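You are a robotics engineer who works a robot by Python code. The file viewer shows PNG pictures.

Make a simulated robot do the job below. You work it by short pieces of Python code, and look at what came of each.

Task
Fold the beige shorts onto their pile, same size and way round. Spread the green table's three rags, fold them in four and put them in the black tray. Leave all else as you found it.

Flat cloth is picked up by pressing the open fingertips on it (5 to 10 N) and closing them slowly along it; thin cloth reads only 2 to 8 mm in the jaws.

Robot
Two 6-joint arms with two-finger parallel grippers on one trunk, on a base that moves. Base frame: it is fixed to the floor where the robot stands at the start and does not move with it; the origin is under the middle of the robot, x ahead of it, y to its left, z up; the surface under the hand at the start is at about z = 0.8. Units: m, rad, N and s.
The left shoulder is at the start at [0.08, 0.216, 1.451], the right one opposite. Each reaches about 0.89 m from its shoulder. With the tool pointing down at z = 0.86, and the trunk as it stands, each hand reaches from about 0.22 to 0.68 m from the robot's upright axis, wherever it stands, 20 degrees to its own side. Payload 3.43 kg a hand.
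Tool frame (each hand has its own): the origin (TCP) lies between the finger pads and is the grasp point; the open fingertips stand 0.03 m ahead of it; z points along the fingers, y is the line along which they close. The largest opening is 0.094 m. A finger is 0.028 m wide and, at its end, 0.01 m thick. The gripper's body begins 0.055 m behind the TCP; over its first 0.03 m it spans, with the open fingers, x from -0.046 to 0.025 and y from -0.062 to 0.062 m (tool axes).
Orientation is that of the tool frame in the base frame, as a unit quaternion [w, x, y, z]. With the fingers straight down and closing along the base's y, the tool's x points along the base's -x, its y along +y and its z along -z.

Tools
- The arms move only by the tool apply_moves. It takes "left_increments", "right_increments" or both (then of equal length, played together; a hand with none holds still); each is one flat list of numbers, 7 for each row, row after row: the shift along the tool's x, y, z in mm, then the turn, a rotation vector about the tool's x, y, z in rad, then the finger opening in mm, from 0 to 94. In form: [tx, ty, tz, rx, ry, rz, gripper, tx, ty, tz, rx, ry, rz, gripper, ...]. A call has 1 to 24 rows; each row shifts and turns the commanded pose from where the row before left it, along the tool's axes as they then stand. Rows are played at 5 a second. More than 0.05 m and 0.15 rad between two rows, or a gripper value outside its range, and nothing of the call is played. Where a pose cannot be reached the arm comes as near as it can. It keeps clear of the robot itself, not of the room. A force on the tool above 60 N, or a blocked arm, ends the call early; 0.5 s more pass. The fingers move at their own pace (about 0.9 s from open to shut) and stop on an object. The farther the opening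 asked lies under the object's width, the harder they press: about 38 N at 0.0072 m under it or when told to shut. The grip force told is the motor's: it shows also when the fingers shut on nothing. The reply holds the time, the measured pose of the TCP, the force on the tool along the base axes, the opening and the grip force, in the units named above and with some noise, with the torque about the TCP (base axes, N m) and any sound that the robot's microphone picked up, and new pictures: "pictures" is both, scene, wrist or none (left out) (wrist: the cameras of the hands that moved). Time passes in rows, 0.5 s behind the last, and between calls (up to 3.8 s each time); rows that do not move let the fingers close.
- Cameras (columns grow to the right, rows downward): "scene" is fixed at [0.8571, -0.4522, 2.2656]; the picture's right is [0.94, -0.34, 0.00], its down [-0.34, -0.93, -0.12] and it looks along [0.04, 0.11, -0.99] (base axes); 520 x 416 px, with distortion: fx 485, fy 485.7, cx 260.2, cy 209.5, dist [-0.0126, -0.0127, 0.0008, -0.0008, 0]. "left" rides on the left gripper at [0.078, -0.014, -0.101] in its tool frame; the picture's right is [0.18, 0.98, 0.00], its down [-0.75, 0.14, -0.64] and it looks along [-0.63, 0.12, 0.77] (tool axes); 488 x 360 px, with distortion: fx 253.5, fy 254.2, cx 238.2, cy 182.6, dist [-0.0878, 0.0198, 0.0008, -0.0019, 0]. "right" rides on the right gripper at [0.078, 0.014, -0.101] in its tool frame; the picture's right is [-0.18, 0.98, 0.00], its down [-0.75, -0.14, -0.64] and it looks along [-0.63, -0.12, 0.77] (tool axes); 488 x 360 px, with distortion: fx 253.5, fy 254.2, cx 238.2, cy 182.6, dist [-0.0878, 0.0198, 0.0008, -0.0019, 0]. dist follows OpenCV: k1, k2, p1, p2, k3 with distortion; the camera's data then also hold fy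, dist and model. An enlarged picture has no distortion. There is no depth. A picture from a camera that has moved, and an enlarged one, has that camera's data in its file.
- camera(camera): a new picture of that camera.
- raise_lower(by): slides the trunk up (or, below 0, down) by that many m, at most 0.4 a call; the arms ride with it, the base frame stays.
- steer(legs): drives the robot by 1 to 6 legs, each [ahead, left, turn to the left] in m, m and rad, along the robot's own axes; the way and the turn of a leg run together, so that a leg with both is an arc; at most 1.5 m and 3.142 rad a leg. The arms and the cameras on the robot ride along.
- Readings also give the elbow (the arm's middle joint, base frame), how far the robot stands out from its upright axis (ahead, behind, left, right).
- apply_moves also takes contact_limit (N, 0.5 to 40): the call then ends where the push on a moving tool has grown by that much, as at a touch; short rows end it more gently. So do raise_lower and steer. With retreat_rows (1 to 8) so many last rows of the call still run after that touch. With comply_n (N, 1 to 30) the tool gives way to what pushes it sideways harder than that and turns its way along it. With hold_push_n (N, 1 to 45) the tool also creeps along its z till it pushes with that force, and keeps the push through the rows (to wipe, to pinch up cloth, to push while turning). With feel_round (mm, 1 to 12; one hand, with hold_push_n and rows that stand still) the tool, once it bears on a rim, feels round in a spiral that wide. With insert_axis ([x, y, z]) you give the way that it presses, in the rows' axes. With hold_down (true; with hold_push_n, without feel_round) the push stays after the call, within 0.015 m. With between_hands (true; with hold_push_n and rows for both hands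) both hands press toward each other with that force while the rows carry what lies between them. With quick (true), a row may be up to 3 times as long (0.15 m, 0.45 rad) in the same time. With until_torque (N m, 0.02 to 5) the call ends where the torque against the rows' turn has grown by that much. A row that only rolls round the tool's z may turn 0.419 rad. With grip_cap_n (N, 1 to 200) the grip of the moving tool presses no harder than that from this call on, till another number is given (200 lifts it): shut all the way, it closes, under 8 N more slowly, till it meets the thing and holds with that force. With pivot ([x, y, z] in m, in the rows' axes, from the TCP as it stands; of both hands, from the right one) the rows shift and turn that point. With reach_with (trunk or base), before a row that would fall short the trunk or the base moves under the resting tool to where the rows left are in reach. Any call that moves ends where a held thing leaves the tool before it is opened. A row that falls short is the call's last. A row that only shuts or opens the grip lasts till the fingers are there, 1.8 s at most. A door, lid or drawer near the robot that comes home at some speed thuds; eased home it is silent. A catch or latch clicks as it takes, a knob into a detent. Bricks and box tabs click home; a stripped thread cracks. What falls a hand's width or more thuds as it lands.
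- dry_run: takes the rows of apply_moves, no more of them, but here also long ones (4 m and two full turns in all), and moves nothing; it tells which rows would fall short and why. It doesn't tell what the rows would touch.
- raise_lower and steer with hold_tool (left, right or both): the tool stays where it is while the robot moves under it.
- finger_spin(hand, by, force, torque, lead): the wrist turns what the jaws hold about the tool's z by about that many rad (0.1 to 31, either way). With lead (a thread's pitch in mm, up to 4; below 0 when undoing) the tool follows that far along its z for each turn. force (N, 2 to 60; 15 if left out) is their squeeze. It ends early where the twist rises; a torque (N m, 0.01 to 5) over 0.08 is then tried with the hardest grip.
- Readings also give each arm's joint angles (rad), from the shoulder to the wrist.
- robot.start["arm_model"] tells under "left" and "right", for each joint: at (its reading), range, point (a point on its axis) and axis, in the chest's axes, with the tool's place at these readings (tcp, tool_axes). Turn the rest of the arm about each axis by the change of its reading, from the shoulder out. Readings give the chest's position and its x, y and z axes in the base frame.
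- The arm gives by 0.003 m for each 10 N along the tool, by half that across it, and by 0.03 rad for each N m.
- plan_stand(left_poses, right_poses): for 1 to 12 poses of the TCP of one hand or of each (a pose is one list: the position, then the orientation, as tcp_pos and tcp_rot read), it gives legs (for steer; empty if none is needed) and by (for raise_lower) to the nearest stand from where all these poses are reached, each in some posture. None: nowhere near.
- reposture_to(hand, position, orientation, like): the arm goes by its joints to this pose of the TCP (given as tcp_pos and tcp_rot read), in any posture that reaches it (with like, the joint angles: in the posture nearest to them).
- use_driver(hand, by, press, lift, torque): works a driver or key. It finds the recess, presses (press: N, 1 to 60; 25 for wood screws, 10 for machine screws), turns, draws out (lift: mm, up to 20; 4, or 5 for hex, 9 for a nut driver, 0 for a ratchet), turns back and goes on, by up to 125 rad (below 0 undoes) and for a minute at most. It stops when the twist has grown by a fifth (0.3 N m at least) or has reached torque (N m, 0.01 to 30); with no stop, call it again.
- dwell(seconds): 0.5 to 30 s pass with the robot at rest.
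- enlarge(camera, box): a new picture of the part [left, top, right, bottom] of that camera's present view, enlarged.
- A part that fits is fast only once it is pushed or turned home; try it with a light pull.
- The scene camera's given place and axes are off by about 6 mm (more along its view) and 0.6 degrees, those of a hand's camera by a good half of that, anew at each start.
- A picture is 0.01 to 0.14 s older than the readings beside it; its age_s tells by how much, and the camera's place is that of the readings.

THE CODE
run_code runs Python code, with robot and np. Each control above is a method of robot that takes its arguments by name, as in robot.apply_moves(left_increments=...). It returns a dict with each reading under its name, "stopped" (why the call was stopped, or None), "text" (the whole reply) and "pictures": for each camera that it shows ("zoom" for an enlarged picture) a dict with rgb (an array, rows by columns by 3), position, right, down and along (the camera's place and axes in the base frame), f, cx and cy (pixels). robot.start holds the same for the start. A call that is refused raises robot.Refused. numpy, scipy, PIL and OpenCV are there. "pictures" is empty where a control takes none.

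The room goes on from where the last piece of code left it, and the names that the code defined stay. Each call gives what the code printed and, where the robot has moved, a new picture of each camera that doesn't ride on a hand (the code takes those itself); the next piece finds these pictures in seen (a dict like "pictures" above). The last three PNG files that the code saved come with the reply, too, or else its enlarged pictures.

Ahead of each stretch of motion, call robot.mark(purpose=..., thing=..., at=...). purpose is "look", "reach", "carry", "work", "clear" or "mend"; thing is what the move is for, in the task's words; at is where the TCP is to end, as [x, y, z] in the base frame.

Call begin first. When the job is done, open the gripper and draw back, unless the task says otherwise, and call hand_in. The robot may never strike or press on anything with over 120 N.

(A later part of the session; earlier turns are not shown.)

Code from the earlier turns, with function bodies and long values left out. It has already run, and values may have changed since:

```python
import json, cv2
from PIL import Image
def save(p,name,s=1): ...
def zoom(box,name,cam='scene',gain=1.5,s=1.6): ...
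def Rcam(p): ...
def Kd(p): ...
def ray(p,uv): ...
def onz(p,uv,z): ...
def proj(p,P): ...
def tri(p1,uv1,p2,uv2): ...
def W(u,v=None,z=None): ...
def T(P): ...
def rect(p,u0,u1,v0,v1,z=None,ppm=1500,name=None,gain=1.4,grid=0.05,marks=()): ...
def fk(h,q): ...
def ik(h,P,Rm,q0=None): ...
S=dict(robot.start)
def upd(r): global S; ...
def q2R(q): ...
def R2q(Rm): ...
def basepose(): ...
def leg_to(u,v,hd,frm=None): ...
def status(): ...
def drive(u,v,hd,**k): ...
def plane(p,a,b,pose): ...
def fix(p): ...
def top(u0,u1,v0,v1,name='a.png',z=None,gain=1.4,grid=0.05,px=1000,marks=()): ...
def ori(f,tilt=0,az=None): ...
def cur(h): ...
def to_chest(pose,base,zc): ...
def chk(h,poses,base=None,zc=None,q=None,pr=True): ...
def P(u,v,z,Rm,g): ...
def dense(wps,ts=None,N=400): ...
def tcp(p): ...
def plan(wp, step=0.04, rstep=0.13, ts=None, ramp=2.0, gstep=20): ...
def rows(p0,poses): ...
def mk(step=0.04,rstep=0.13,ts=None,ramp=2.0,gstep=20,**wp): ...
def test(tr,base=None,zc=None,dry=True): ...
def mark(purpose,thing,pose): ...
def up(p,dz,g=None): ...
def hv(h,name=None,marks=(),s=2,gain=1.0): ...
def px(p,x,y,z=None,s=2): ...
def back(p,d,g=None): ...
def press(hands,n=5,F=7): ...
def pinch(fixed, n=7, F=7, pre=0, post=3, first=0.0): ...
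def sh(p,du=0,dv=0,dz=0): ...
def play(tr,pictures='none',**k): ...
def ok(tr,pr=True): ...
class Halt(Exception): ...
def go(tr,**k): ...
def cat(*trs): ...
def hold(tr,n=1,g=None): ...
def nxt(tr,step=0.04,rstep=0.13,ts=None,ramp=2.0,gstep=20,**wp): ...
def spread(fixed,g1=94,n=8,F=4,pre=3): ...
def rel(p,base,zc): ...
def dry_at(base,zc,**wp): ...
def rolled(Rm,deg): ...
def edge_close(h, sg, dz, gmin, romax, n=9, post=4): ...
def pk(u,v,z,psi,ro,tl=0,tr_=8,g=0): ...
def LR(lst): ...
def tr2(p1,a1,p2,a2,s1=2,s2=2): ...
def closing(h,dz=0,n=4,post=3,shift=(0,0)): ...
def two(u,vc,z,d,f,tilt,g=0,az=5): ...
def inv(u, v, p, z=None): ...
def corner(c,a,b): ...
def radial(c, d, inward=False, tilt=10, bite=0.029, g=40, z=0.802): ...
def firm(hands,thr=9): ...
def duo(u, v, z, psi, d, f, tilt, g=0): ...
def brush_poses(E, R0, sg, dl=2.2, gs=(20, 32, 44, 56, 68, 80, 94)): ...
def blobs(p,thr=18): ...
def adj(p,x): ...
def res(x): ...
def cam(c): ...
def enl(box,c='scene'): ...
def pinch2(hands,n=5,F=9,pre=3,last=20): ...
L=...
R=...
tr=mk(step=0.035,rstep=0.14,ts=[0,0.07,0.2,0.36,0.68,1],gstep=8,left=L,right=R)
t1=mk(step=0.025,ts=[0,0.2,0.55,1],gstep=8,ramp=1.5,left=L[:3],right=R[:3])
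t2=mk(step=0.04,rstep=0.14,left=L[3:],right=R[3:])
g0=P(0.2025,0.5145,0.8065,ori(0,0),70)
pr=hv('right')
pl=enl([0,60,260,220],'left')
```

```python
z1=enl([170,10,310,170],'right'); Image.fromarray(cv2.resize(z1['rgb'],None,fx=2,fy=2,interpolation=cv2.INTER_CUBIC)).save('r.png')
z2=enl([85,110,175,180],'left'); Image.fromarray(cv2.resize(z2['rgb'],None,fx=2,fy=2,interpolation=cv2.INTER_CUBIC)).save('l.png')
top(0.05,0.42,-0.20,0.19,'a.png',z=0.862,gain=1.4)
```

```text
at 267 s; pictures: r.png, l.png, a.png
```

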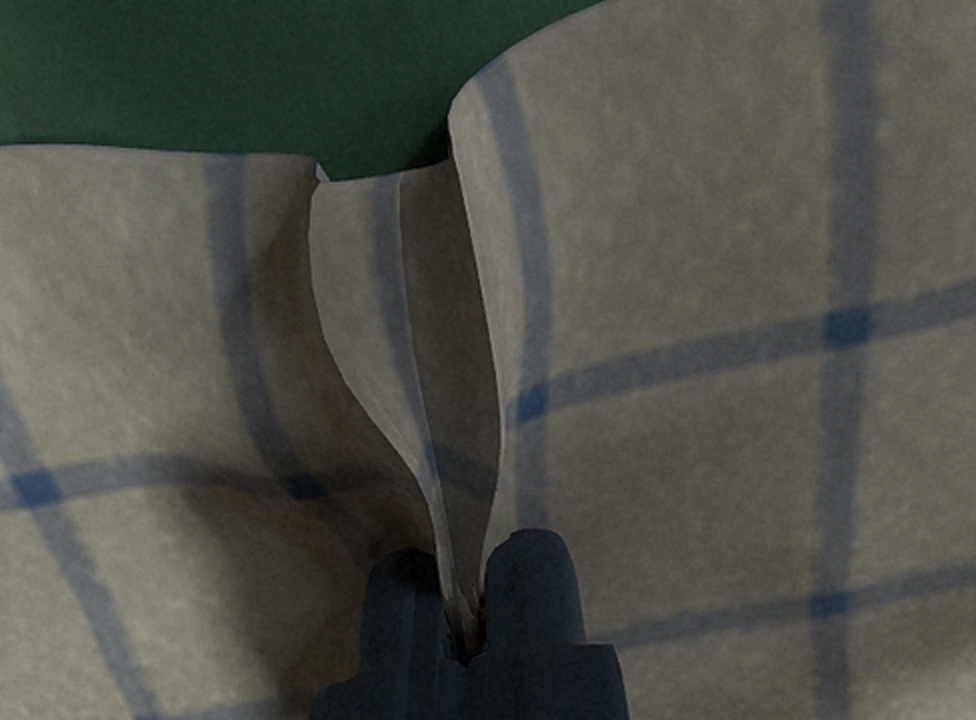

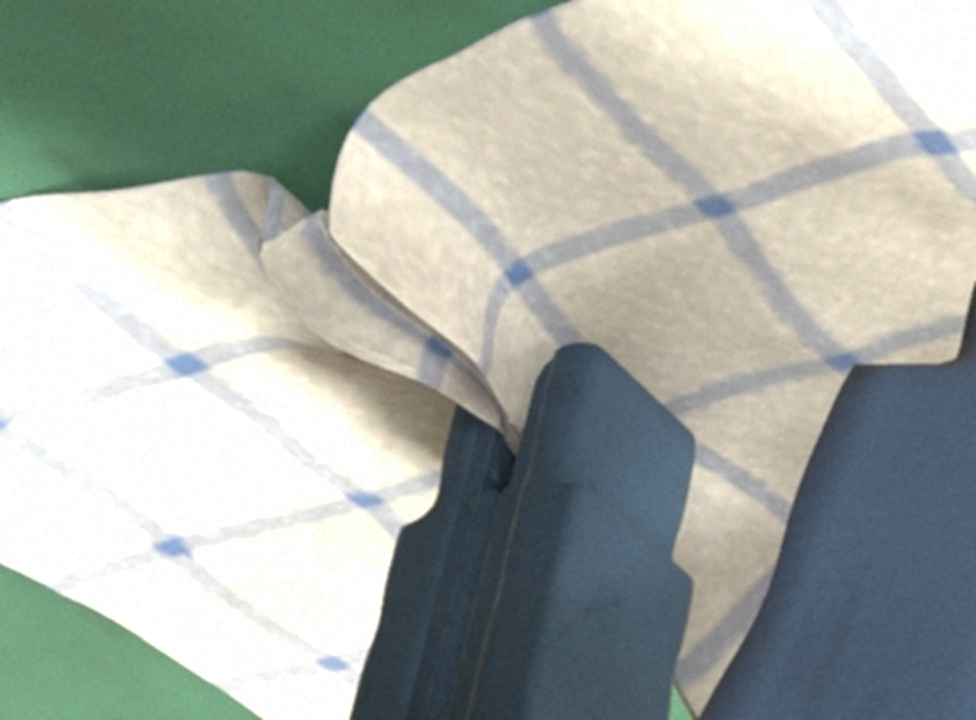

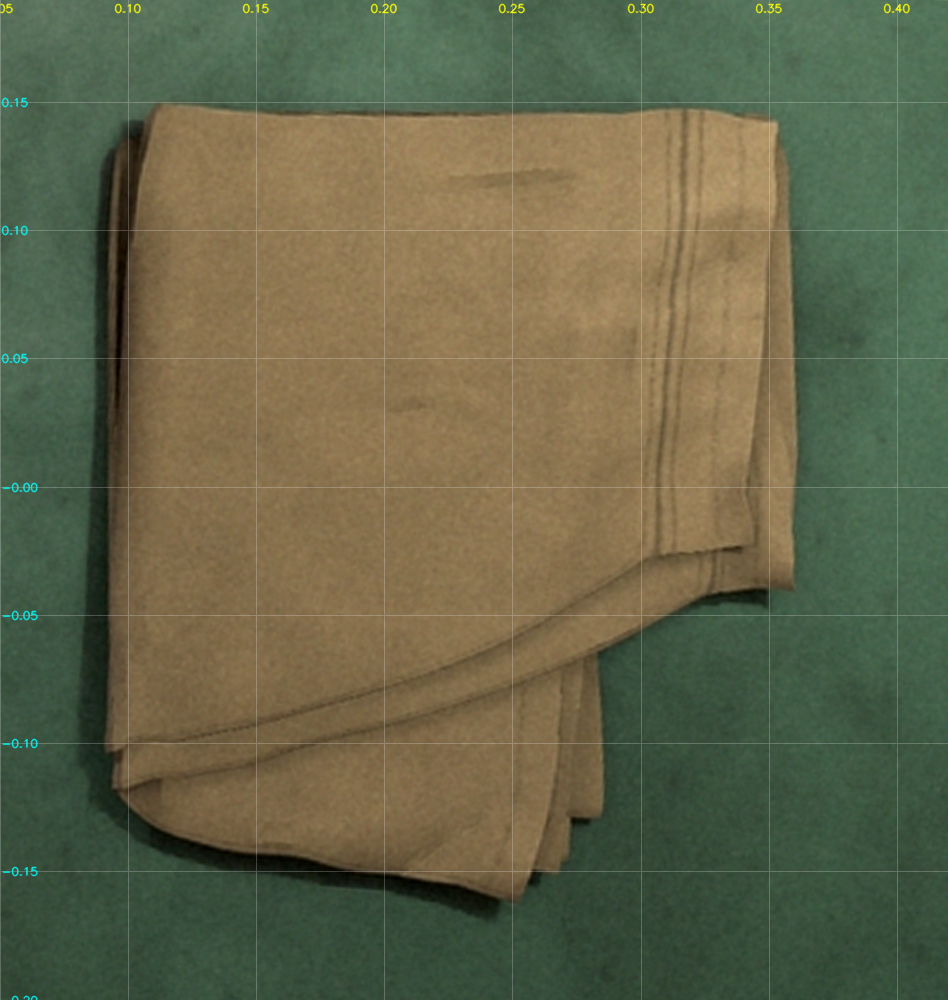

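```python
s=cam('scene'); print('scene cam in table frame',T(s['position']))
top(-0.72,-0.38,-0.33,0.03,'a.png',z=0.855,gain=2.5,grid=0.02)
print(robot.start['text'][:1500])
import inspect; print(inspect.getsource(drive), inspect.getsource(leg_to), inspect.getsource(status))
```

```text
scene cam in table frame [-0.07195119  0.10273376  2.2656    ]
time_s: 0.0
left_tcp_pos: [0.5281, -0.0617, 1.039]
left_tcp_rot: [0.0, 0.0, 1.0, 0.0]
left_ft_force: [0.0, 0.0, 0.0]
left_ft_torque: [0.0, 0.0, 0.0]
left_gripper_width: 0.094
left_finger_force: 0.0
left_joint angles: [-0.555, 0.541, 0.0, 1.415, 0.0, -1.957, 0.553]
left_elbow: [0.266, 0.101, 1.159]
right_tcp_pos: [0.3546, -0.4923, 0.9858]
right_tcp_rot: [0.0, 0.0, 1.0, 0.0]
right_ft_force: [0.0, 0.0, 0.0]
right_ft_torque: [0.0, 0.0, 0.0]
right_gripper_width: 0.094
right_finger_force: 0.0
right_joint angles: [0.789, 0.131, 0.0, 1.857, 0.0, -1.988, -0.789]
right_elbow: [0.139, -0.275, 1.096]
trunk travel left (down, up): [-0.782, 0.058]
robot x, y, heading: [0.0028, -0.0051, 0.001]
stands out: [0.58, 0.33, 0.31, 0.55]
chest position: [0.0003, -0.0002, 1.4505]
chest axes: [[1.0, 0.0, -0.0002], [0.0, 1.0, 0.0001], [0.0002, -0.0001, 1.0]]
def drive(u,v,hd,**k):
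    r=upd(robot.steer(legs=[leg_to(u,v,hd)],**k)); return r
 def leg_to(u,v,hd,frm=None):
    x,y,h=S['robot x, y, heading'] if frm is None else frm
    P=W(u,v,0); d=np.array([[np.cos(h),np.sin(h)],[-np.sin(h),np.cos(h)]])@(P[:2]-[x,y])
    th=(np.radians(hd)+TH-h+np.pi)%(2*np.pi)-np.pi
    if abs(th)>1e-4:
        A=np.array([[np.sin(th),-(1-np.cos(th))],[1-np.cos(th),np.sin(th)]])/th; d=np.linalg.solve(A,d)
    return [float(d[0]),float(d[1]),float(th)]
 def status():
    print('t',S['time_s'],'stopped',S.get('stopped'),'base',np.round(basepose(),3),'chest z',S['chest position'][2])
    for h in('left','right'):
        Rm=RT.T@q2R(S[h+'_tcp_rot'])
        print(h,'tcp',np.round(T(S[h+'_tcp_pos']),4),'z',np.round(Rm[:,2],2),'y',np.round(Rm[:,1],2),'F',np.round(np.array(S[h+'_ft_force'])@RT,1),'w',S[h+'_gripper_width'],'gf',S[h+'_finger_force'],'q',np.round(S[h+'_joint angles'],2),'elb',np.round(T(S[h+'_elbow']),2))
at 267 s; pictures: a.png
```

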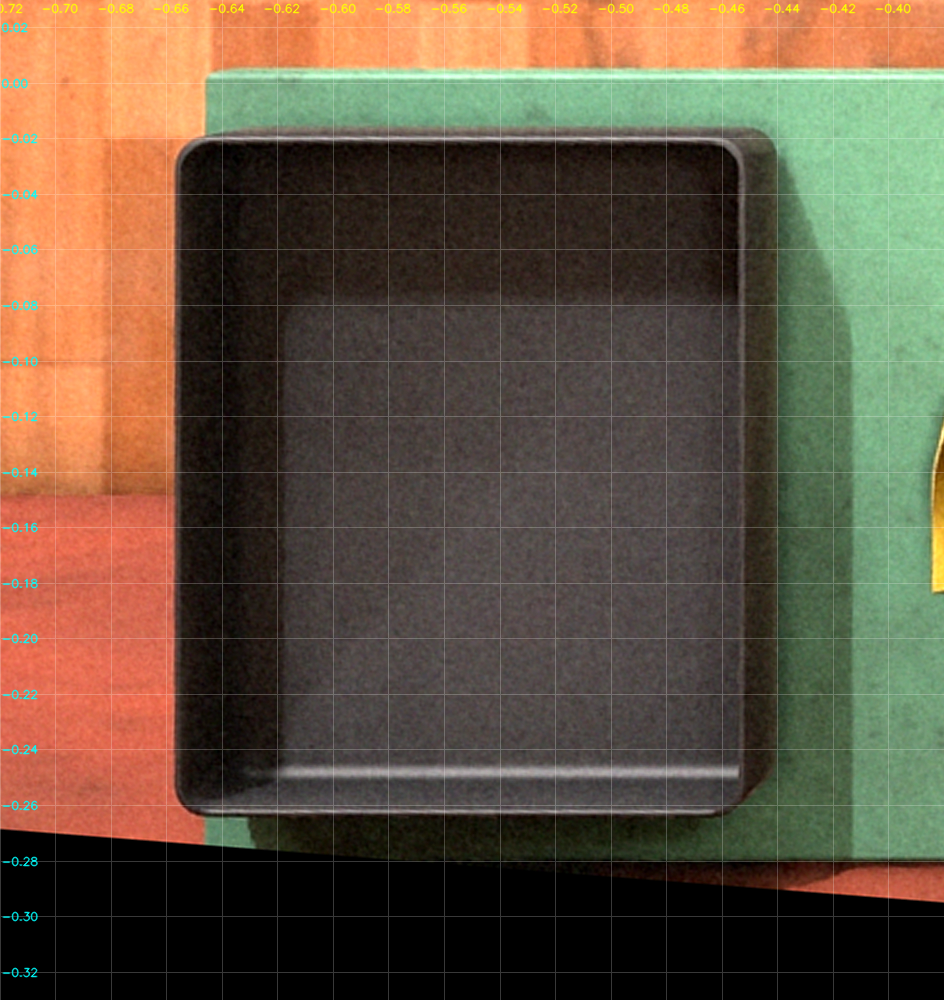

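```python
BT=(-0.40,0.33,-90); ZC=S['chest position'][2]
UT=-0.554
def trayposes(f,dz=0,L=0.0):
    return [P(UT,-0.20,1.02,ori(f,15,-90),0),P(UT,-0.222,0.945+dz,ori(f,15,-90),0),P(UT,-0.195,0.905+dz,ori(f,20,-90),0),P(UT,-0.15,0.875+dz,ori(f,26,-90),0),P(UT,-0.11,0.84+dz,ori(f,30,-90),0),P(UT,-0.088,0.822+dz,ori(f,32,-90),0)]
for f in (180,0):
    print(f); chk('right',trayposes(f),BT,ZC,q=S['right_joint angles']+np.array([0,0,0,0,0,0,1.5 if f==180 else -1.5]))
    print(dry_at(BT,ZC,right=[P(UT,-0.20,1.02,ori(-135 if f==180 else -45,15,-90),0)]+trayposes(f)))
print(rel(trayposes(180)[0],BT,ZC)[0])
chk('left',[P(-0.25,-0.08,0.98,ori(-130,20,-110),40)],BT,ZC); print(rel(P(-0.25,-0.08,0.98,ori(-130,20,-110),40),BT,ZC)[0])
```

```text
180
r 0 [-0.554 -0.2    1.02 ] err 0.0000 q [-0.16  0.23  1.99 -0.04 -1.96  1.71] mg 0.05 elb [-0.6   0.13  1.09]
r 1 [-0.554 -0.222  0.945] err 0.0000 q [-0.15  0.2   1.77 -0.04 -1.71  1.71] mg 0.30 elb [-0.6   0.14  1.08]
r 2 [-0.554 -0.195  0.905] err 0.0000 q [-0.17  0.05  1.81 -0.06 -1.52  1.73] mg 0.49 elb [-0.61  0.2   1.07]
r 3 [-0.554 -0.15   0.875] err 0.0000 q [-0.2  -0.14  1.89 -0.09 -1.3   1.78] mg 0.67 elb [-0.62  0.27  1.07]
r 4 [-0.554 -0.11   0.84 ] err 0.0000 q [-0.25 -0.29  1.89 -0.14 -1.09  1.85] mg 0.68 elb [-0.63  0.32  1.07]
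r 5 [-0.554 -0.088  0.822] err 0.0000 q [-0.28 -0.36  1.87 -0.18 -0.98  1.91] mg 0.70 elb [-0.64  0.34  1.08]
every row is in reach
0
r 0 [-0.554 -0.2    1.02 ] err 0.0000 q [-0.16  0.23  1.99 -0.04 -1.96 -1.44] mg 0.05 elb [-0.6   0.13  1.09]
r 1 [-0.554 -0.222  0.945] err 0.0000 q [-0.15  0.2   1.77 -0.04 -1.71 -1.43] mg 0.30 elb [-0.6   0.14  1.08]
r 2 [-0.554 -0.195  0.905] err 0.0000 q [-0.17  0.05  1.81 -0.06 -1.52 -1.41] mg 0.49 elb [-0.61  0.2   1.07]
r 3 [-0.554 -0.15   0.875] err 0.0000 q [-0.2  -0.14  1.89 -0.09 -1.3  -1.36] mg 0.67 elb [-0.62  0.27  1.07]
r 4 [-0.554 -0.11   0.84 ] err 0.0000 q [-0.25 -0.29  1.89 -0.14 -1.09 -1.29] mg 0.68 elb [-0.63  0.32  1.07]
r 5 [-0.554 -0.088  0.822] err 0.0000 q [-0.28 -0.36  1.87 -0.18 -0.98 -1.23] mg 0.70 elb [-0.64  0.34  1.08]
every row is in reach
[0.26221501 0.33855415 1.02      ]
l 0 [-0.25 -0.08  0.98] err 0.0000 q [-0.15 -0.19  2.31  0.07 -1.77 -0.52] mg 0.23 elb [-0.18  0.28  1.07]
[0.1483525  0.64490579 0.98      ]
at 267 s; pictures: scene
```

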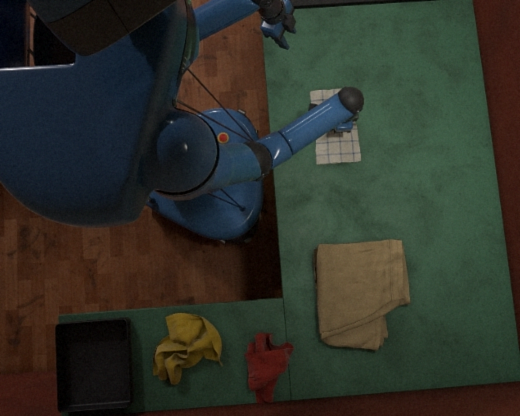

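```python
p1=P(0.205,0.512,0.90,ori(0,0),0); p2=P(0.213,0.495,0.965,ori(-8,5,0),0)
mark('work','checked rag',p2); go(mk(step=0.025,right=[p1,p2]))
status()
top(-0.0,0.45,0.29,0.74,'a.png',gain=1.0)
pr=hv('right'); pl=enl([0,100,260,290],'left'); Image.fromarray(cv2.resize(pl['rgb'],None,fx=2,fy=2,interpolation=cv2.INTER_CUBIC)).save('l.png')
```

```text
t 269.6 stopped None base [-0.265  0.503 -1.152] chest z 1.43
left tcp [0.0509 0.7329 0.9979] z [ 0.33 -0.09 -0.94] y [0.48 0.87 0.09] F [-1.5  0.2 -1.2] w 0.0394 gf 0.0 q [ 0.22 -0.48  0.    2.48  0.15 -1.69 -0.68] elb [-0.31  0.69  1.09]
right tcp [0.2089 0.4947 0.9891] z [ 0.08 -0.   -1.  ] y [0.14 0.99 0.01] F [ 0.6  0.7 -1.4] w 0.0038 gf 38.3 q [-0.52  0.27  0.    1.74 -0.04 -1.94  0.62] elb [-0.07  0.35  1.09]
at 271 s; pictures: scene, a.png, r.png, l.png
```

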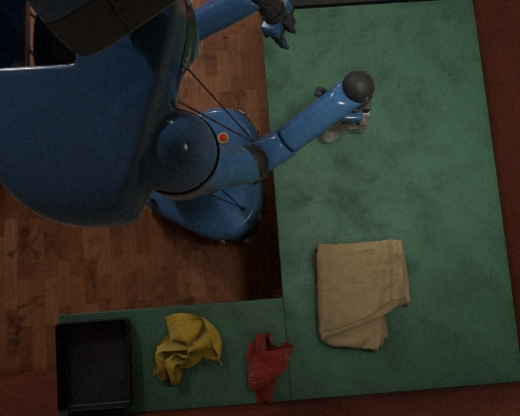

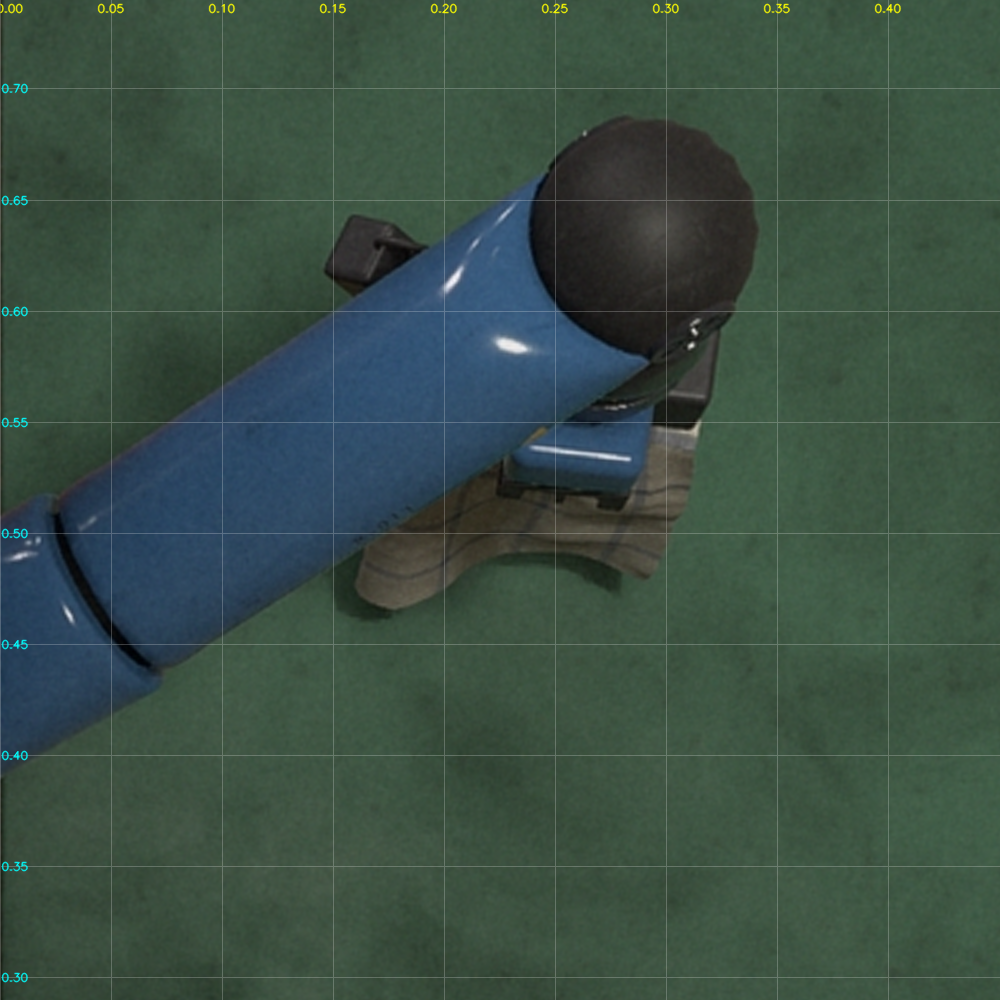

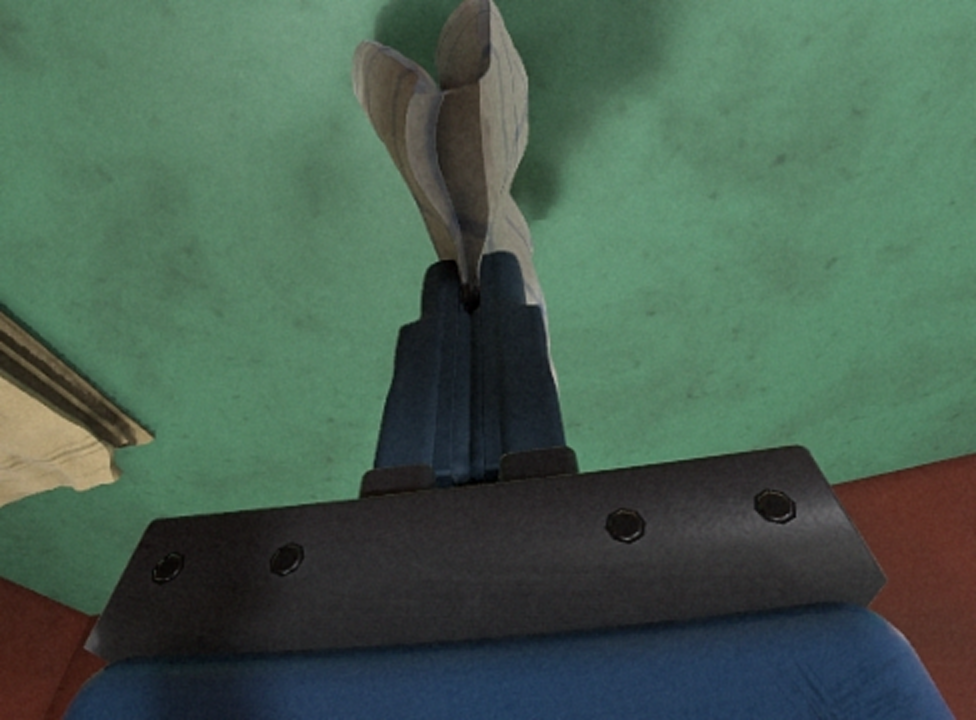

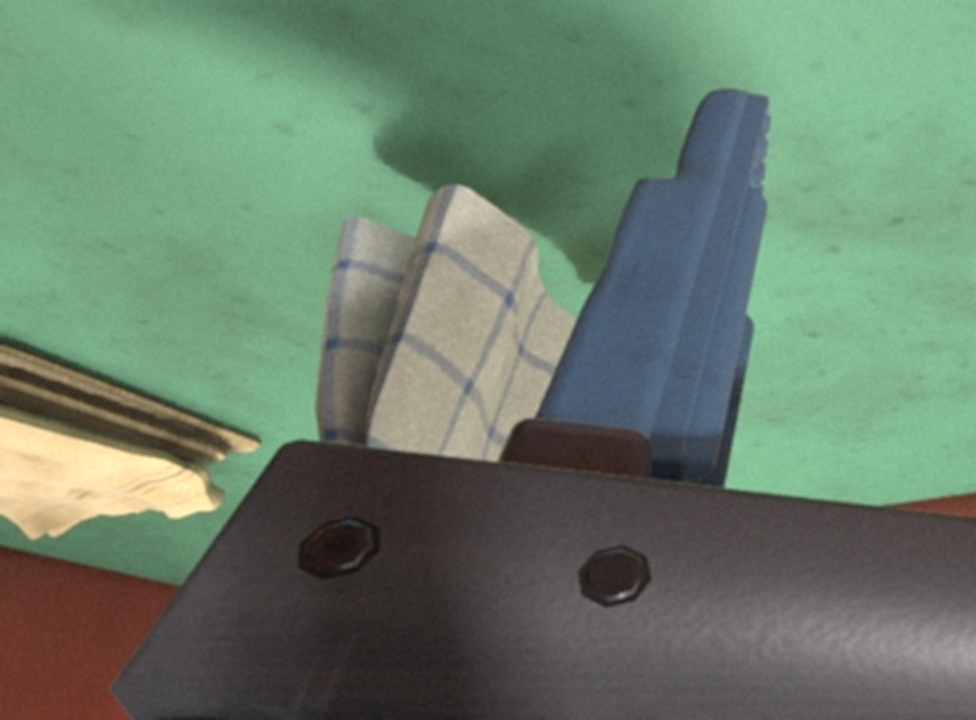

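```python
pc=rel(P(UT,-0.175,1.012,ori(0,20,-90),0),BT,ZC); print(pc[0])
tr=mk(step=0.04,rstep=0.14,right=[pc]); test(tr)
mark('carry','checked rag',P(UT,-0.175,1.012,ori(0,20,-90),0))
go(tr); r=drive(*BT); print(r['stopped']); status()
top(-0.72,-0.12,-0.33,0.10,'a.png',z=0.855,gain=2.0)
pr=hv('right',gain=1.5); pl=hv('left')
```

```text
[0.23722006 0.33905688 1.012     ]
right 14 rows; ik err 0.0000 margin 0.04 dq 0.17 elbow z 1.07 bad [] q [-0.18  0.1   2.11 -0.06 -1.86 -1.42]
every row is in reach
None
t 280.3 stopped None base [ -0.405   0.327 -90.648] chest z 1.43
left tcp [-0.1687  0.0129  0.998 ] z [-0.08 -0.33 -0.94] y [ 0.88 -0.47  0.09] F [ 0.7 -0.3 -0.7] w 0.0394 gf 0.1 q [ 0.22 -0.48  0.    2.48  0.15 -1.69 -0.68] elb [-0.22  0.38  1.09]
right tcp [-0.5611 -0.1657  1.0406] z [-0.01 -0.34 -0.94] y [ 0.01  0.94 -0.34] F [ 3.3  1.5 -0.8] w 0.0038 gf 38.2 q [-0.18  0.1   0.    2.11 -0.07 -1.86 -1.42] elb [-0.61  0.18  1.07]
at 280 s; pictures: scene, a.png, r.png, l.png
```

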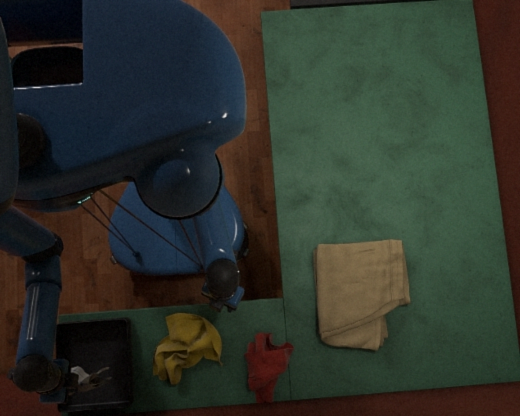

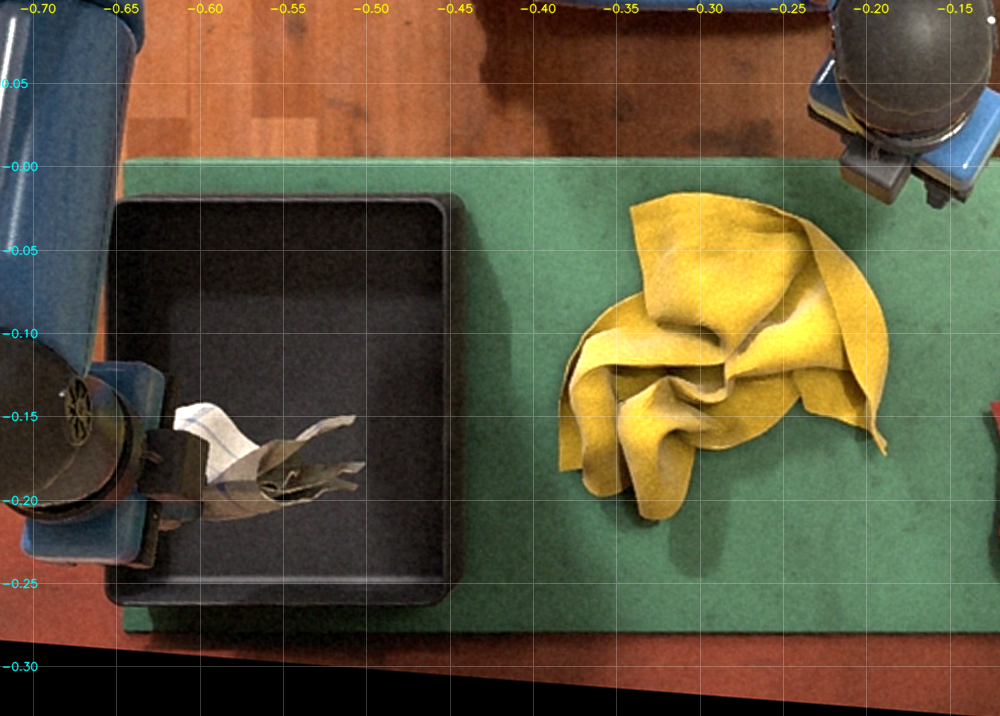

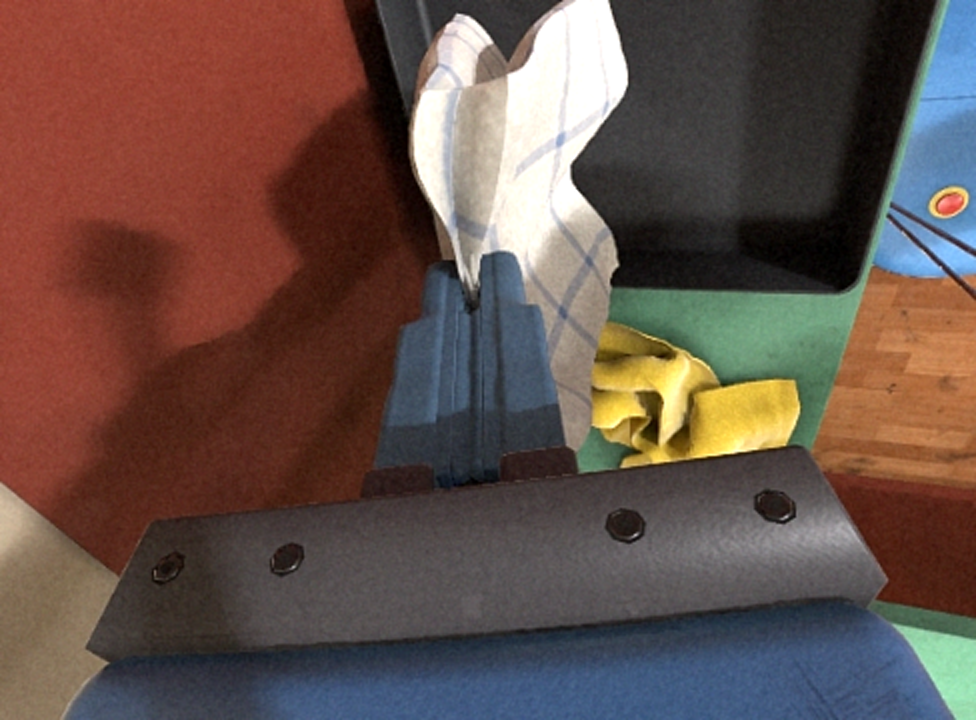

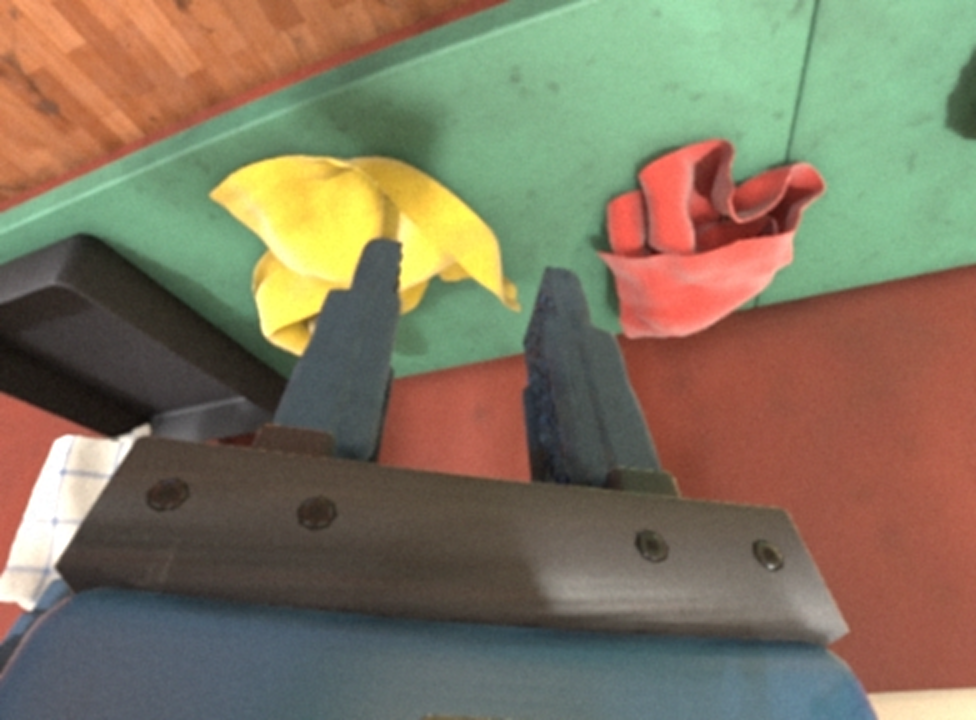

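```python
print('rim corner',tr2(pr,(858,291),pl,(80,236)))
for z in (0.845,0.855,0.865):
    print(z,'R',[px(pr,*q,z=z)[:2].tolist() for q in [(700,290),(905,140),(385,30),(400,90)]],'L',[px(pl,*q,z=z)[:2].tolist() for q in [(30,255),(110,420),(30,400)]])
print('table edge R',px(pr,830,400),px(pr,935,30),'L',px(pl,100,186),px(pl,400,45))
ps=enl([40,350,130,410]); Image.fromarray(cv2.resize(np.clip(ps['rgb']*2.,0,255).astype(np.uint8),None,fx=2,fy=2,interpolation=cv2.INTER_CUBIC)).save('a.png'); print(ps['rgb'].shape)
zl=enl([0,190,120,320],'left'); Image.fromarray(cv2.resize(zl['rgb'],None,fx=2,fy=2,interpolation=cv2.INTER_CUBIC)).save('l.png')
zy=enl([90,60,280,200],'left'); Image.fromarray(cv2.resize(zy['rgb'],None,fx=2,fy=2,interpolation=cv2.INTER_CUBIC)).save('b.png')
pl_T=pl; pr_T=pr
```

```text
rim corner (array([-0.4496, -0.0213,  0.8156]), np.float64(0.0044))
0.845 R [[-0.4642, -0.1155], [-0.5482, -0.0312], [-0.6246, -0.2803], [-0.5939, -0.2809]] L [[-0.4563, -0.0022], [-0.626, -0.1935], [-0.6594, -0.133]]
0.855 R [[-0.4705, -0.1156], [-0.5515, -0.0344], [-0.6252, -0.2745], [-0.5956, -0.2751]] L [[-0.4412, 0.0033], [-0.6029, -0.179], [-0.6347, -0.1214]]
0.865 R [[-0.4769, -0.1158], [-0.5549, -0.0376], [-0.6258, -0.2687], [-0.5973, -0.2693]] L [[-0.4261, 0.0088], [-0.5798, -0.1646], [-0.6101, -0.1098]]
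table edge R [-0.3437 -0.0146  0.801 ] [-0.5841 -0.0178  0.801 ] L [-0.417  -0.0016  0.801 ] [-0.2029  0.0064  0.801 ]
(417, 520, 3)
at 280 s; pictures: a.png, l.png, b.png
```

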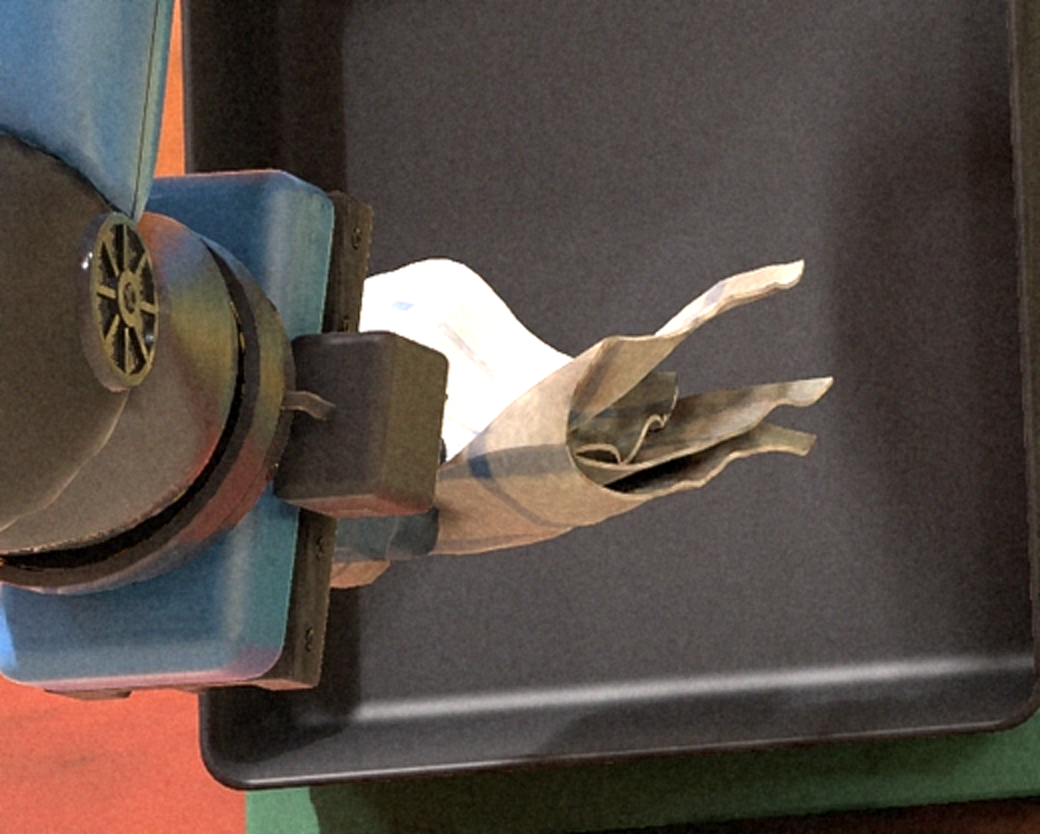

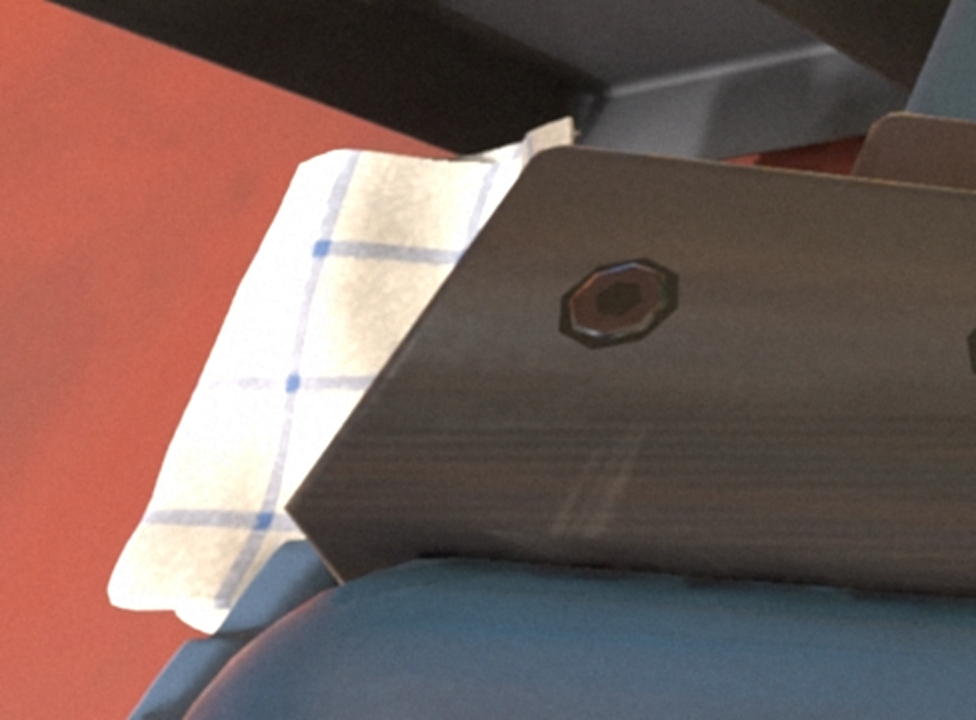

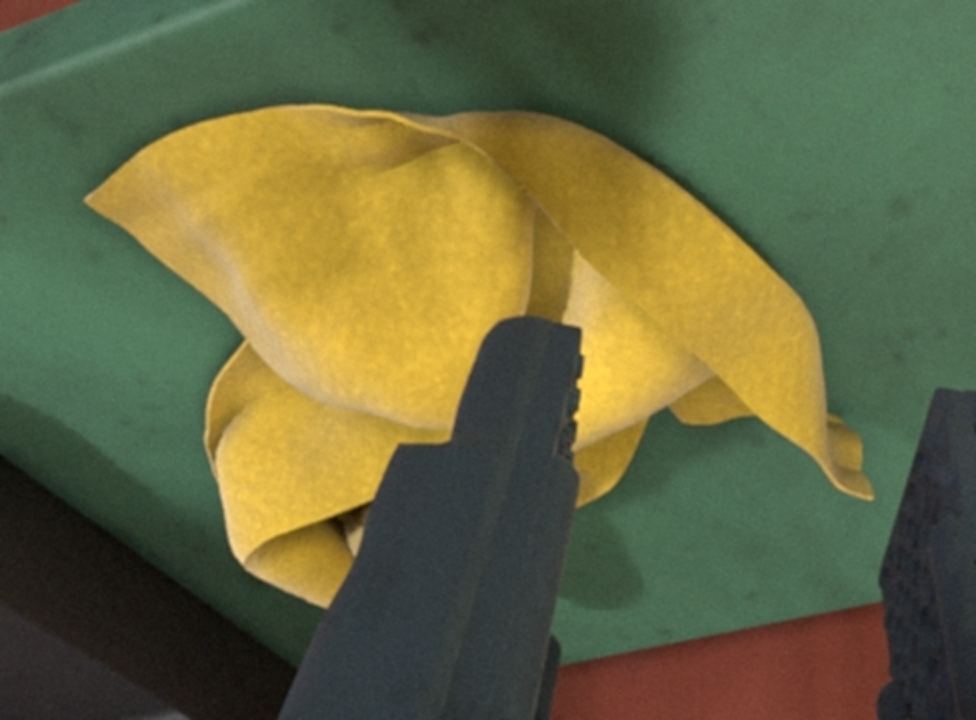

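```python
print('A',tr2(pr,(796,380),pl,(210,196)),px(pr,796,380,0.805),px(pl,210,196,0.805))
print('rim',tr2(pr,(856,289),pl,(57,287)))
print(S['chest axes'],S['robot x, y, heading'],S['chest position'])
pr2=cam('right'); print(pr2.keys())
zr=enl([300,100,488,250],'right'); Image.fromarray(cv2.resize(np.clip(zr['rgb']*1.3,0,255).astype(np.uint8),None,fx=2,fy=2,interpolation=cv2.INTER_CUBIC)).save('r.png')
zl2=enl([0,80,150,230],'left'); Image.fromarray(cv2.resize(np.clip(zl2['rgb']*1.3,0,255).astype(np.uint8),None,fx=2,fy=2,interpolation=cv2.INTER_CUBIC)).save('l.png')
```

```text
A (array([-0.3596, -0.0386,  0.7982]), np.float64(0.0045)) [-0.3642 -0.0422  0.805 ] [-0.3543 -0.0324  0.805 ]
rim (array([-0.4693, -0.0317,  0.845 ]), np.float64(0.0047))
[[-0.2812, -0.9596, -0.0002], [0.9596, -0.2812, 0.0005], [-0.0005, 0.0, 1.0]] [0.5974, -0.1464, -1.857] [0.5999, -0.146, 1.43]
dict_keys(['position', 'right', 'down', 'along', 'f', 'cx', 'cy', 'fy', 'dist', 'model', 'age_s', 'rgb'])
at 280 s; pictures: r.png, l.png
```

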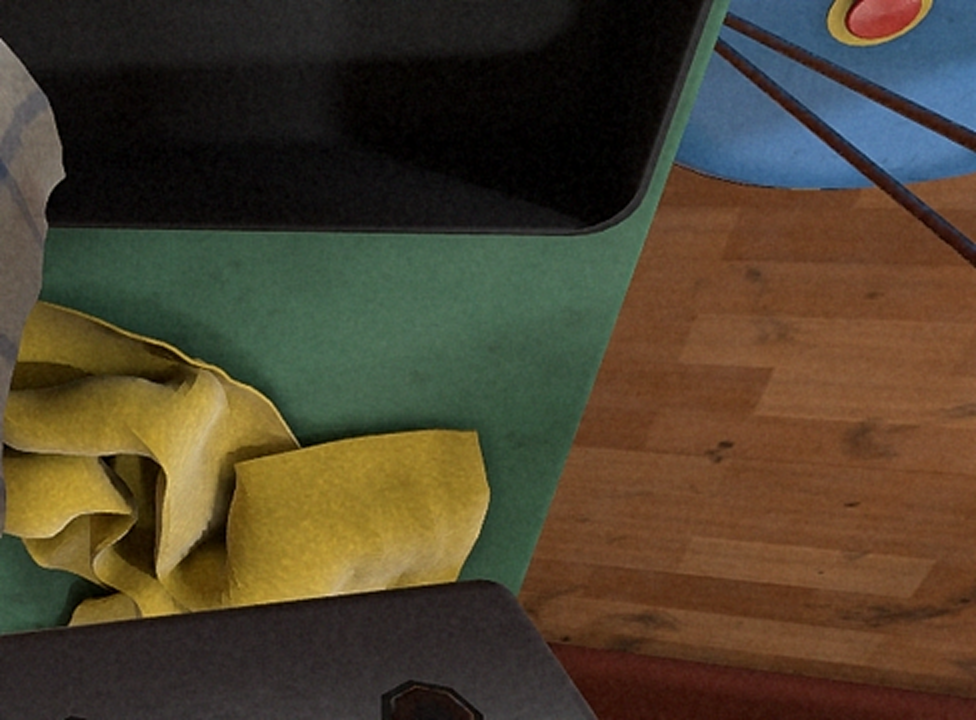

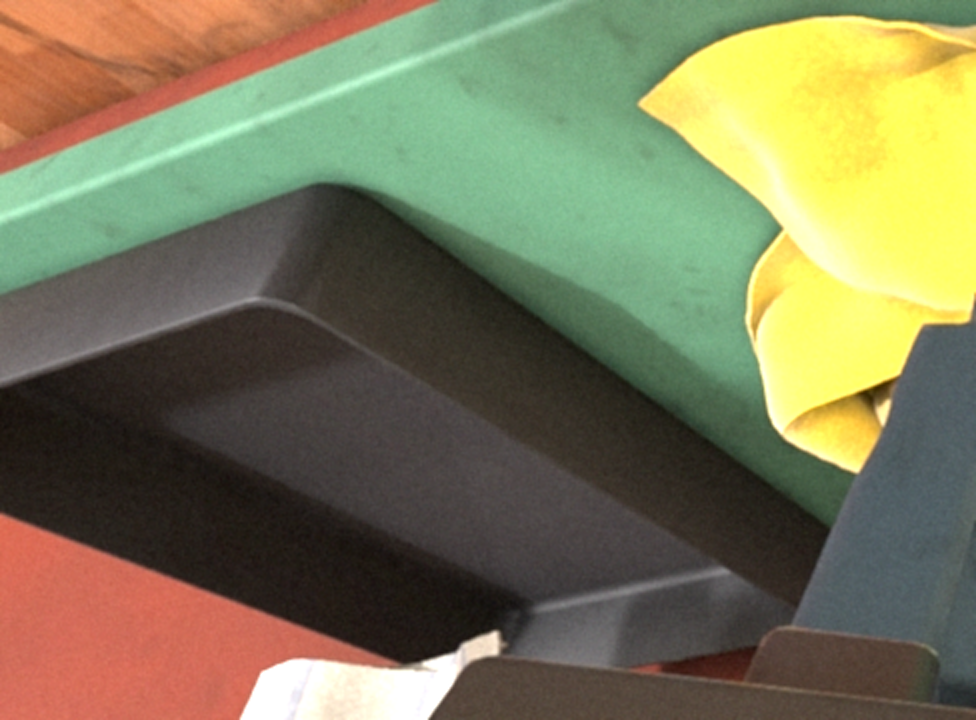

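```python
UT=-0.566
w=[P(UT,-0.222,0.985,ori(0,22,-90),0),P(UT,-0.238,0.94,ori(0,24,-90),0),P(UT,-0.225,0.921,ori(0,25,-90),0),P(UT,-0.195,0.908,ori(0,26,-90),0),P(UT,-0.16,0.886,ori(0,27,-90),0)]
tr=mk(step=0.018,right=w); test(tr)
mark('carry','checked rag',P(UT,-0.09,0.82,ori(0,28,-90),0)); go(tr); status()
top(-0.72,-0.40,-0.31,0.02,'a.png',z=0.83,gain=2.0)
pr=hv('right',gain=1.3); zl=enl([0,100,150,250],'left'); Image.fromarray(cv2.resize(zl['rgb'],None,fx=2,fy=2,interpolation=cv2.INTER_CUBIC)).save('l.png')
```

```text
right 13 rows; ik err 0.0000 margin 0.16 dq 0.07 elbow z 1.07 bad [] q [-0.19 -0.13  1.91 -0.08 -1.31 -1.39]
every row is in reach
t 283.4 stopped None base [ -0.405   0.327 -90.648] chest z 1.43
left tcp [-0.1684  0.0128  0.9979] z [-0.08 -0.33 -0.94] y [ 0.88 -0.47  0.09] F [ 0.8 -0.4 -0.7] w 0.0394 gf 0.1 q [ 0.22 -0.48  0.    2.48  0.15 -1.69 -0.68] elb [-0.22  0.38  1.09]
right tcp [-0.5657 -0.1459  0.9131] z [-0.   -0.45 -0.89] y [-0.    0.89 -0.45] F [-0.3 -0.3  0.9] w 0.0038 gf 38.0 q [-0.18 -0.13  0.    1.91 -0.08 -1.32 -1.4 ] elb [-0.62  0.26  1.07]
at 283 s; pictures: scene, a.png, r.png, l.png
```

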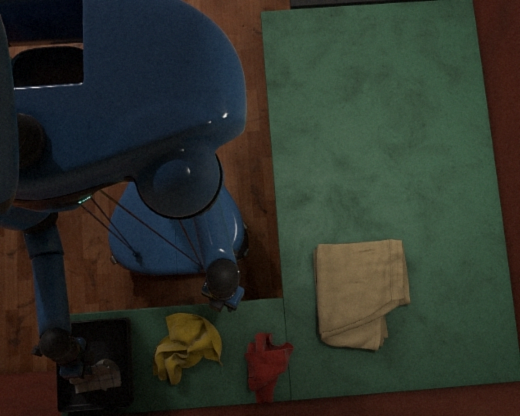

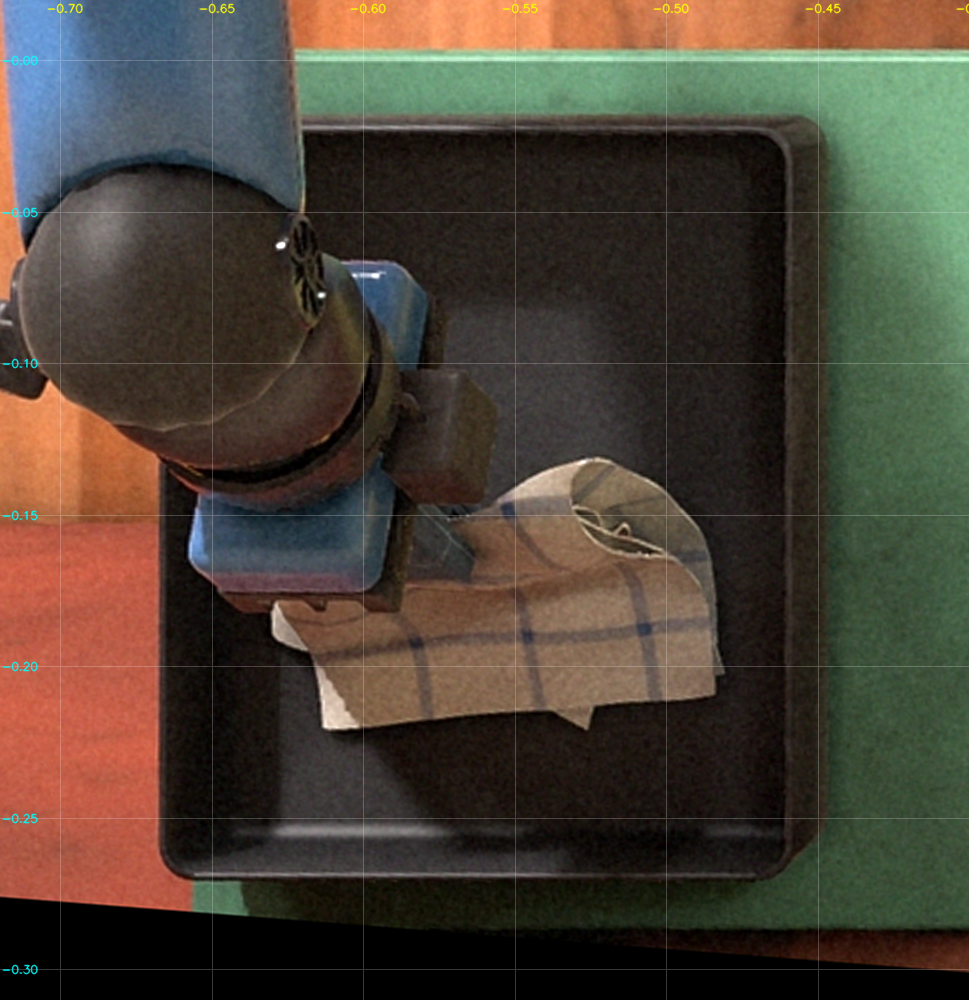

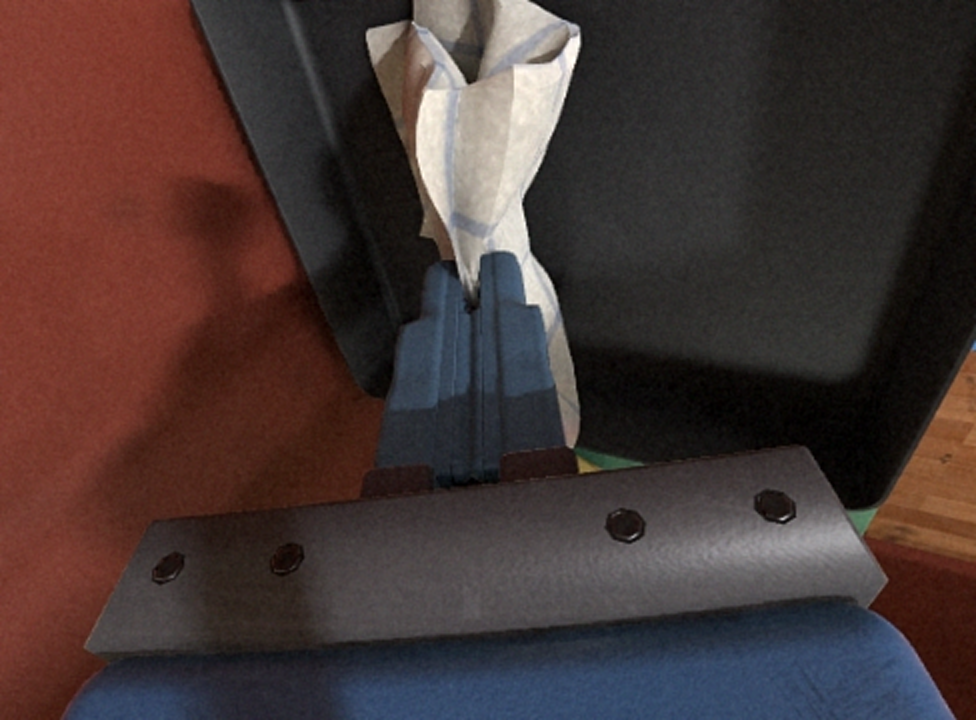

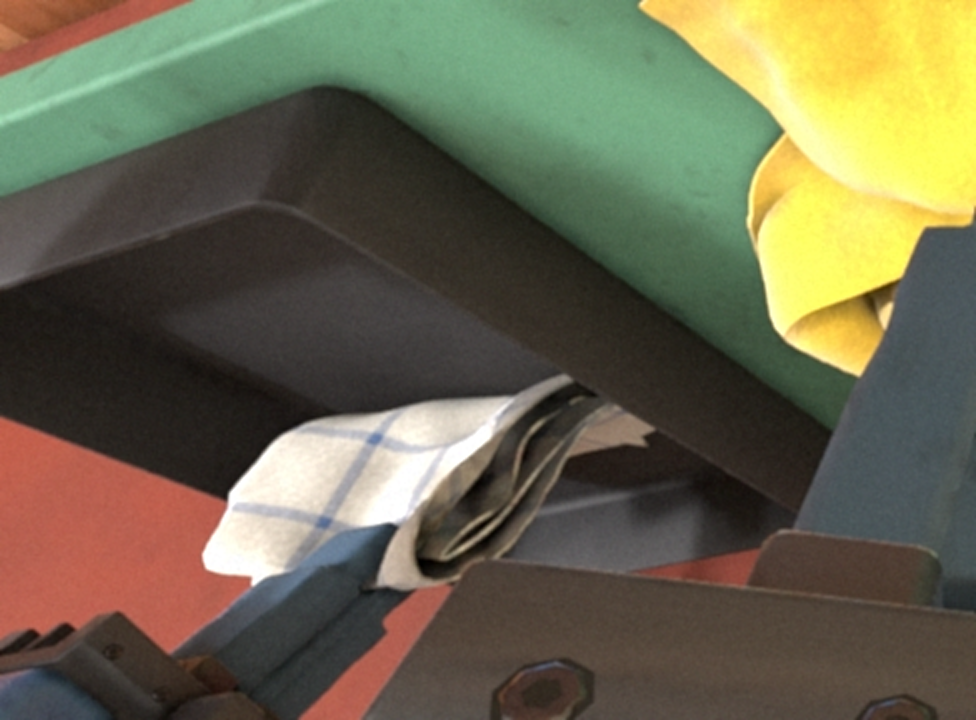

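```python
def zs(box,c='scene',name='a.png',gain=1.0,s=2):
    p=enl(box,c); Image.fromarray(cv2.resize(np.clip(p['rgb']*float(gain),0,255).astype(np.uint8),None,fx=s,fy=s,interpolation=cv2.INTER_CUBIC)).save(name); return p
a=zs([65,350,135,406],gain=2.2); b=zs([25,165,115,232],'left','l.png'); c=zs([160,0,320,130],'right','r.png',1.5)
```

```text
at 283 s; pictures: a.png, l.png, r.png
```

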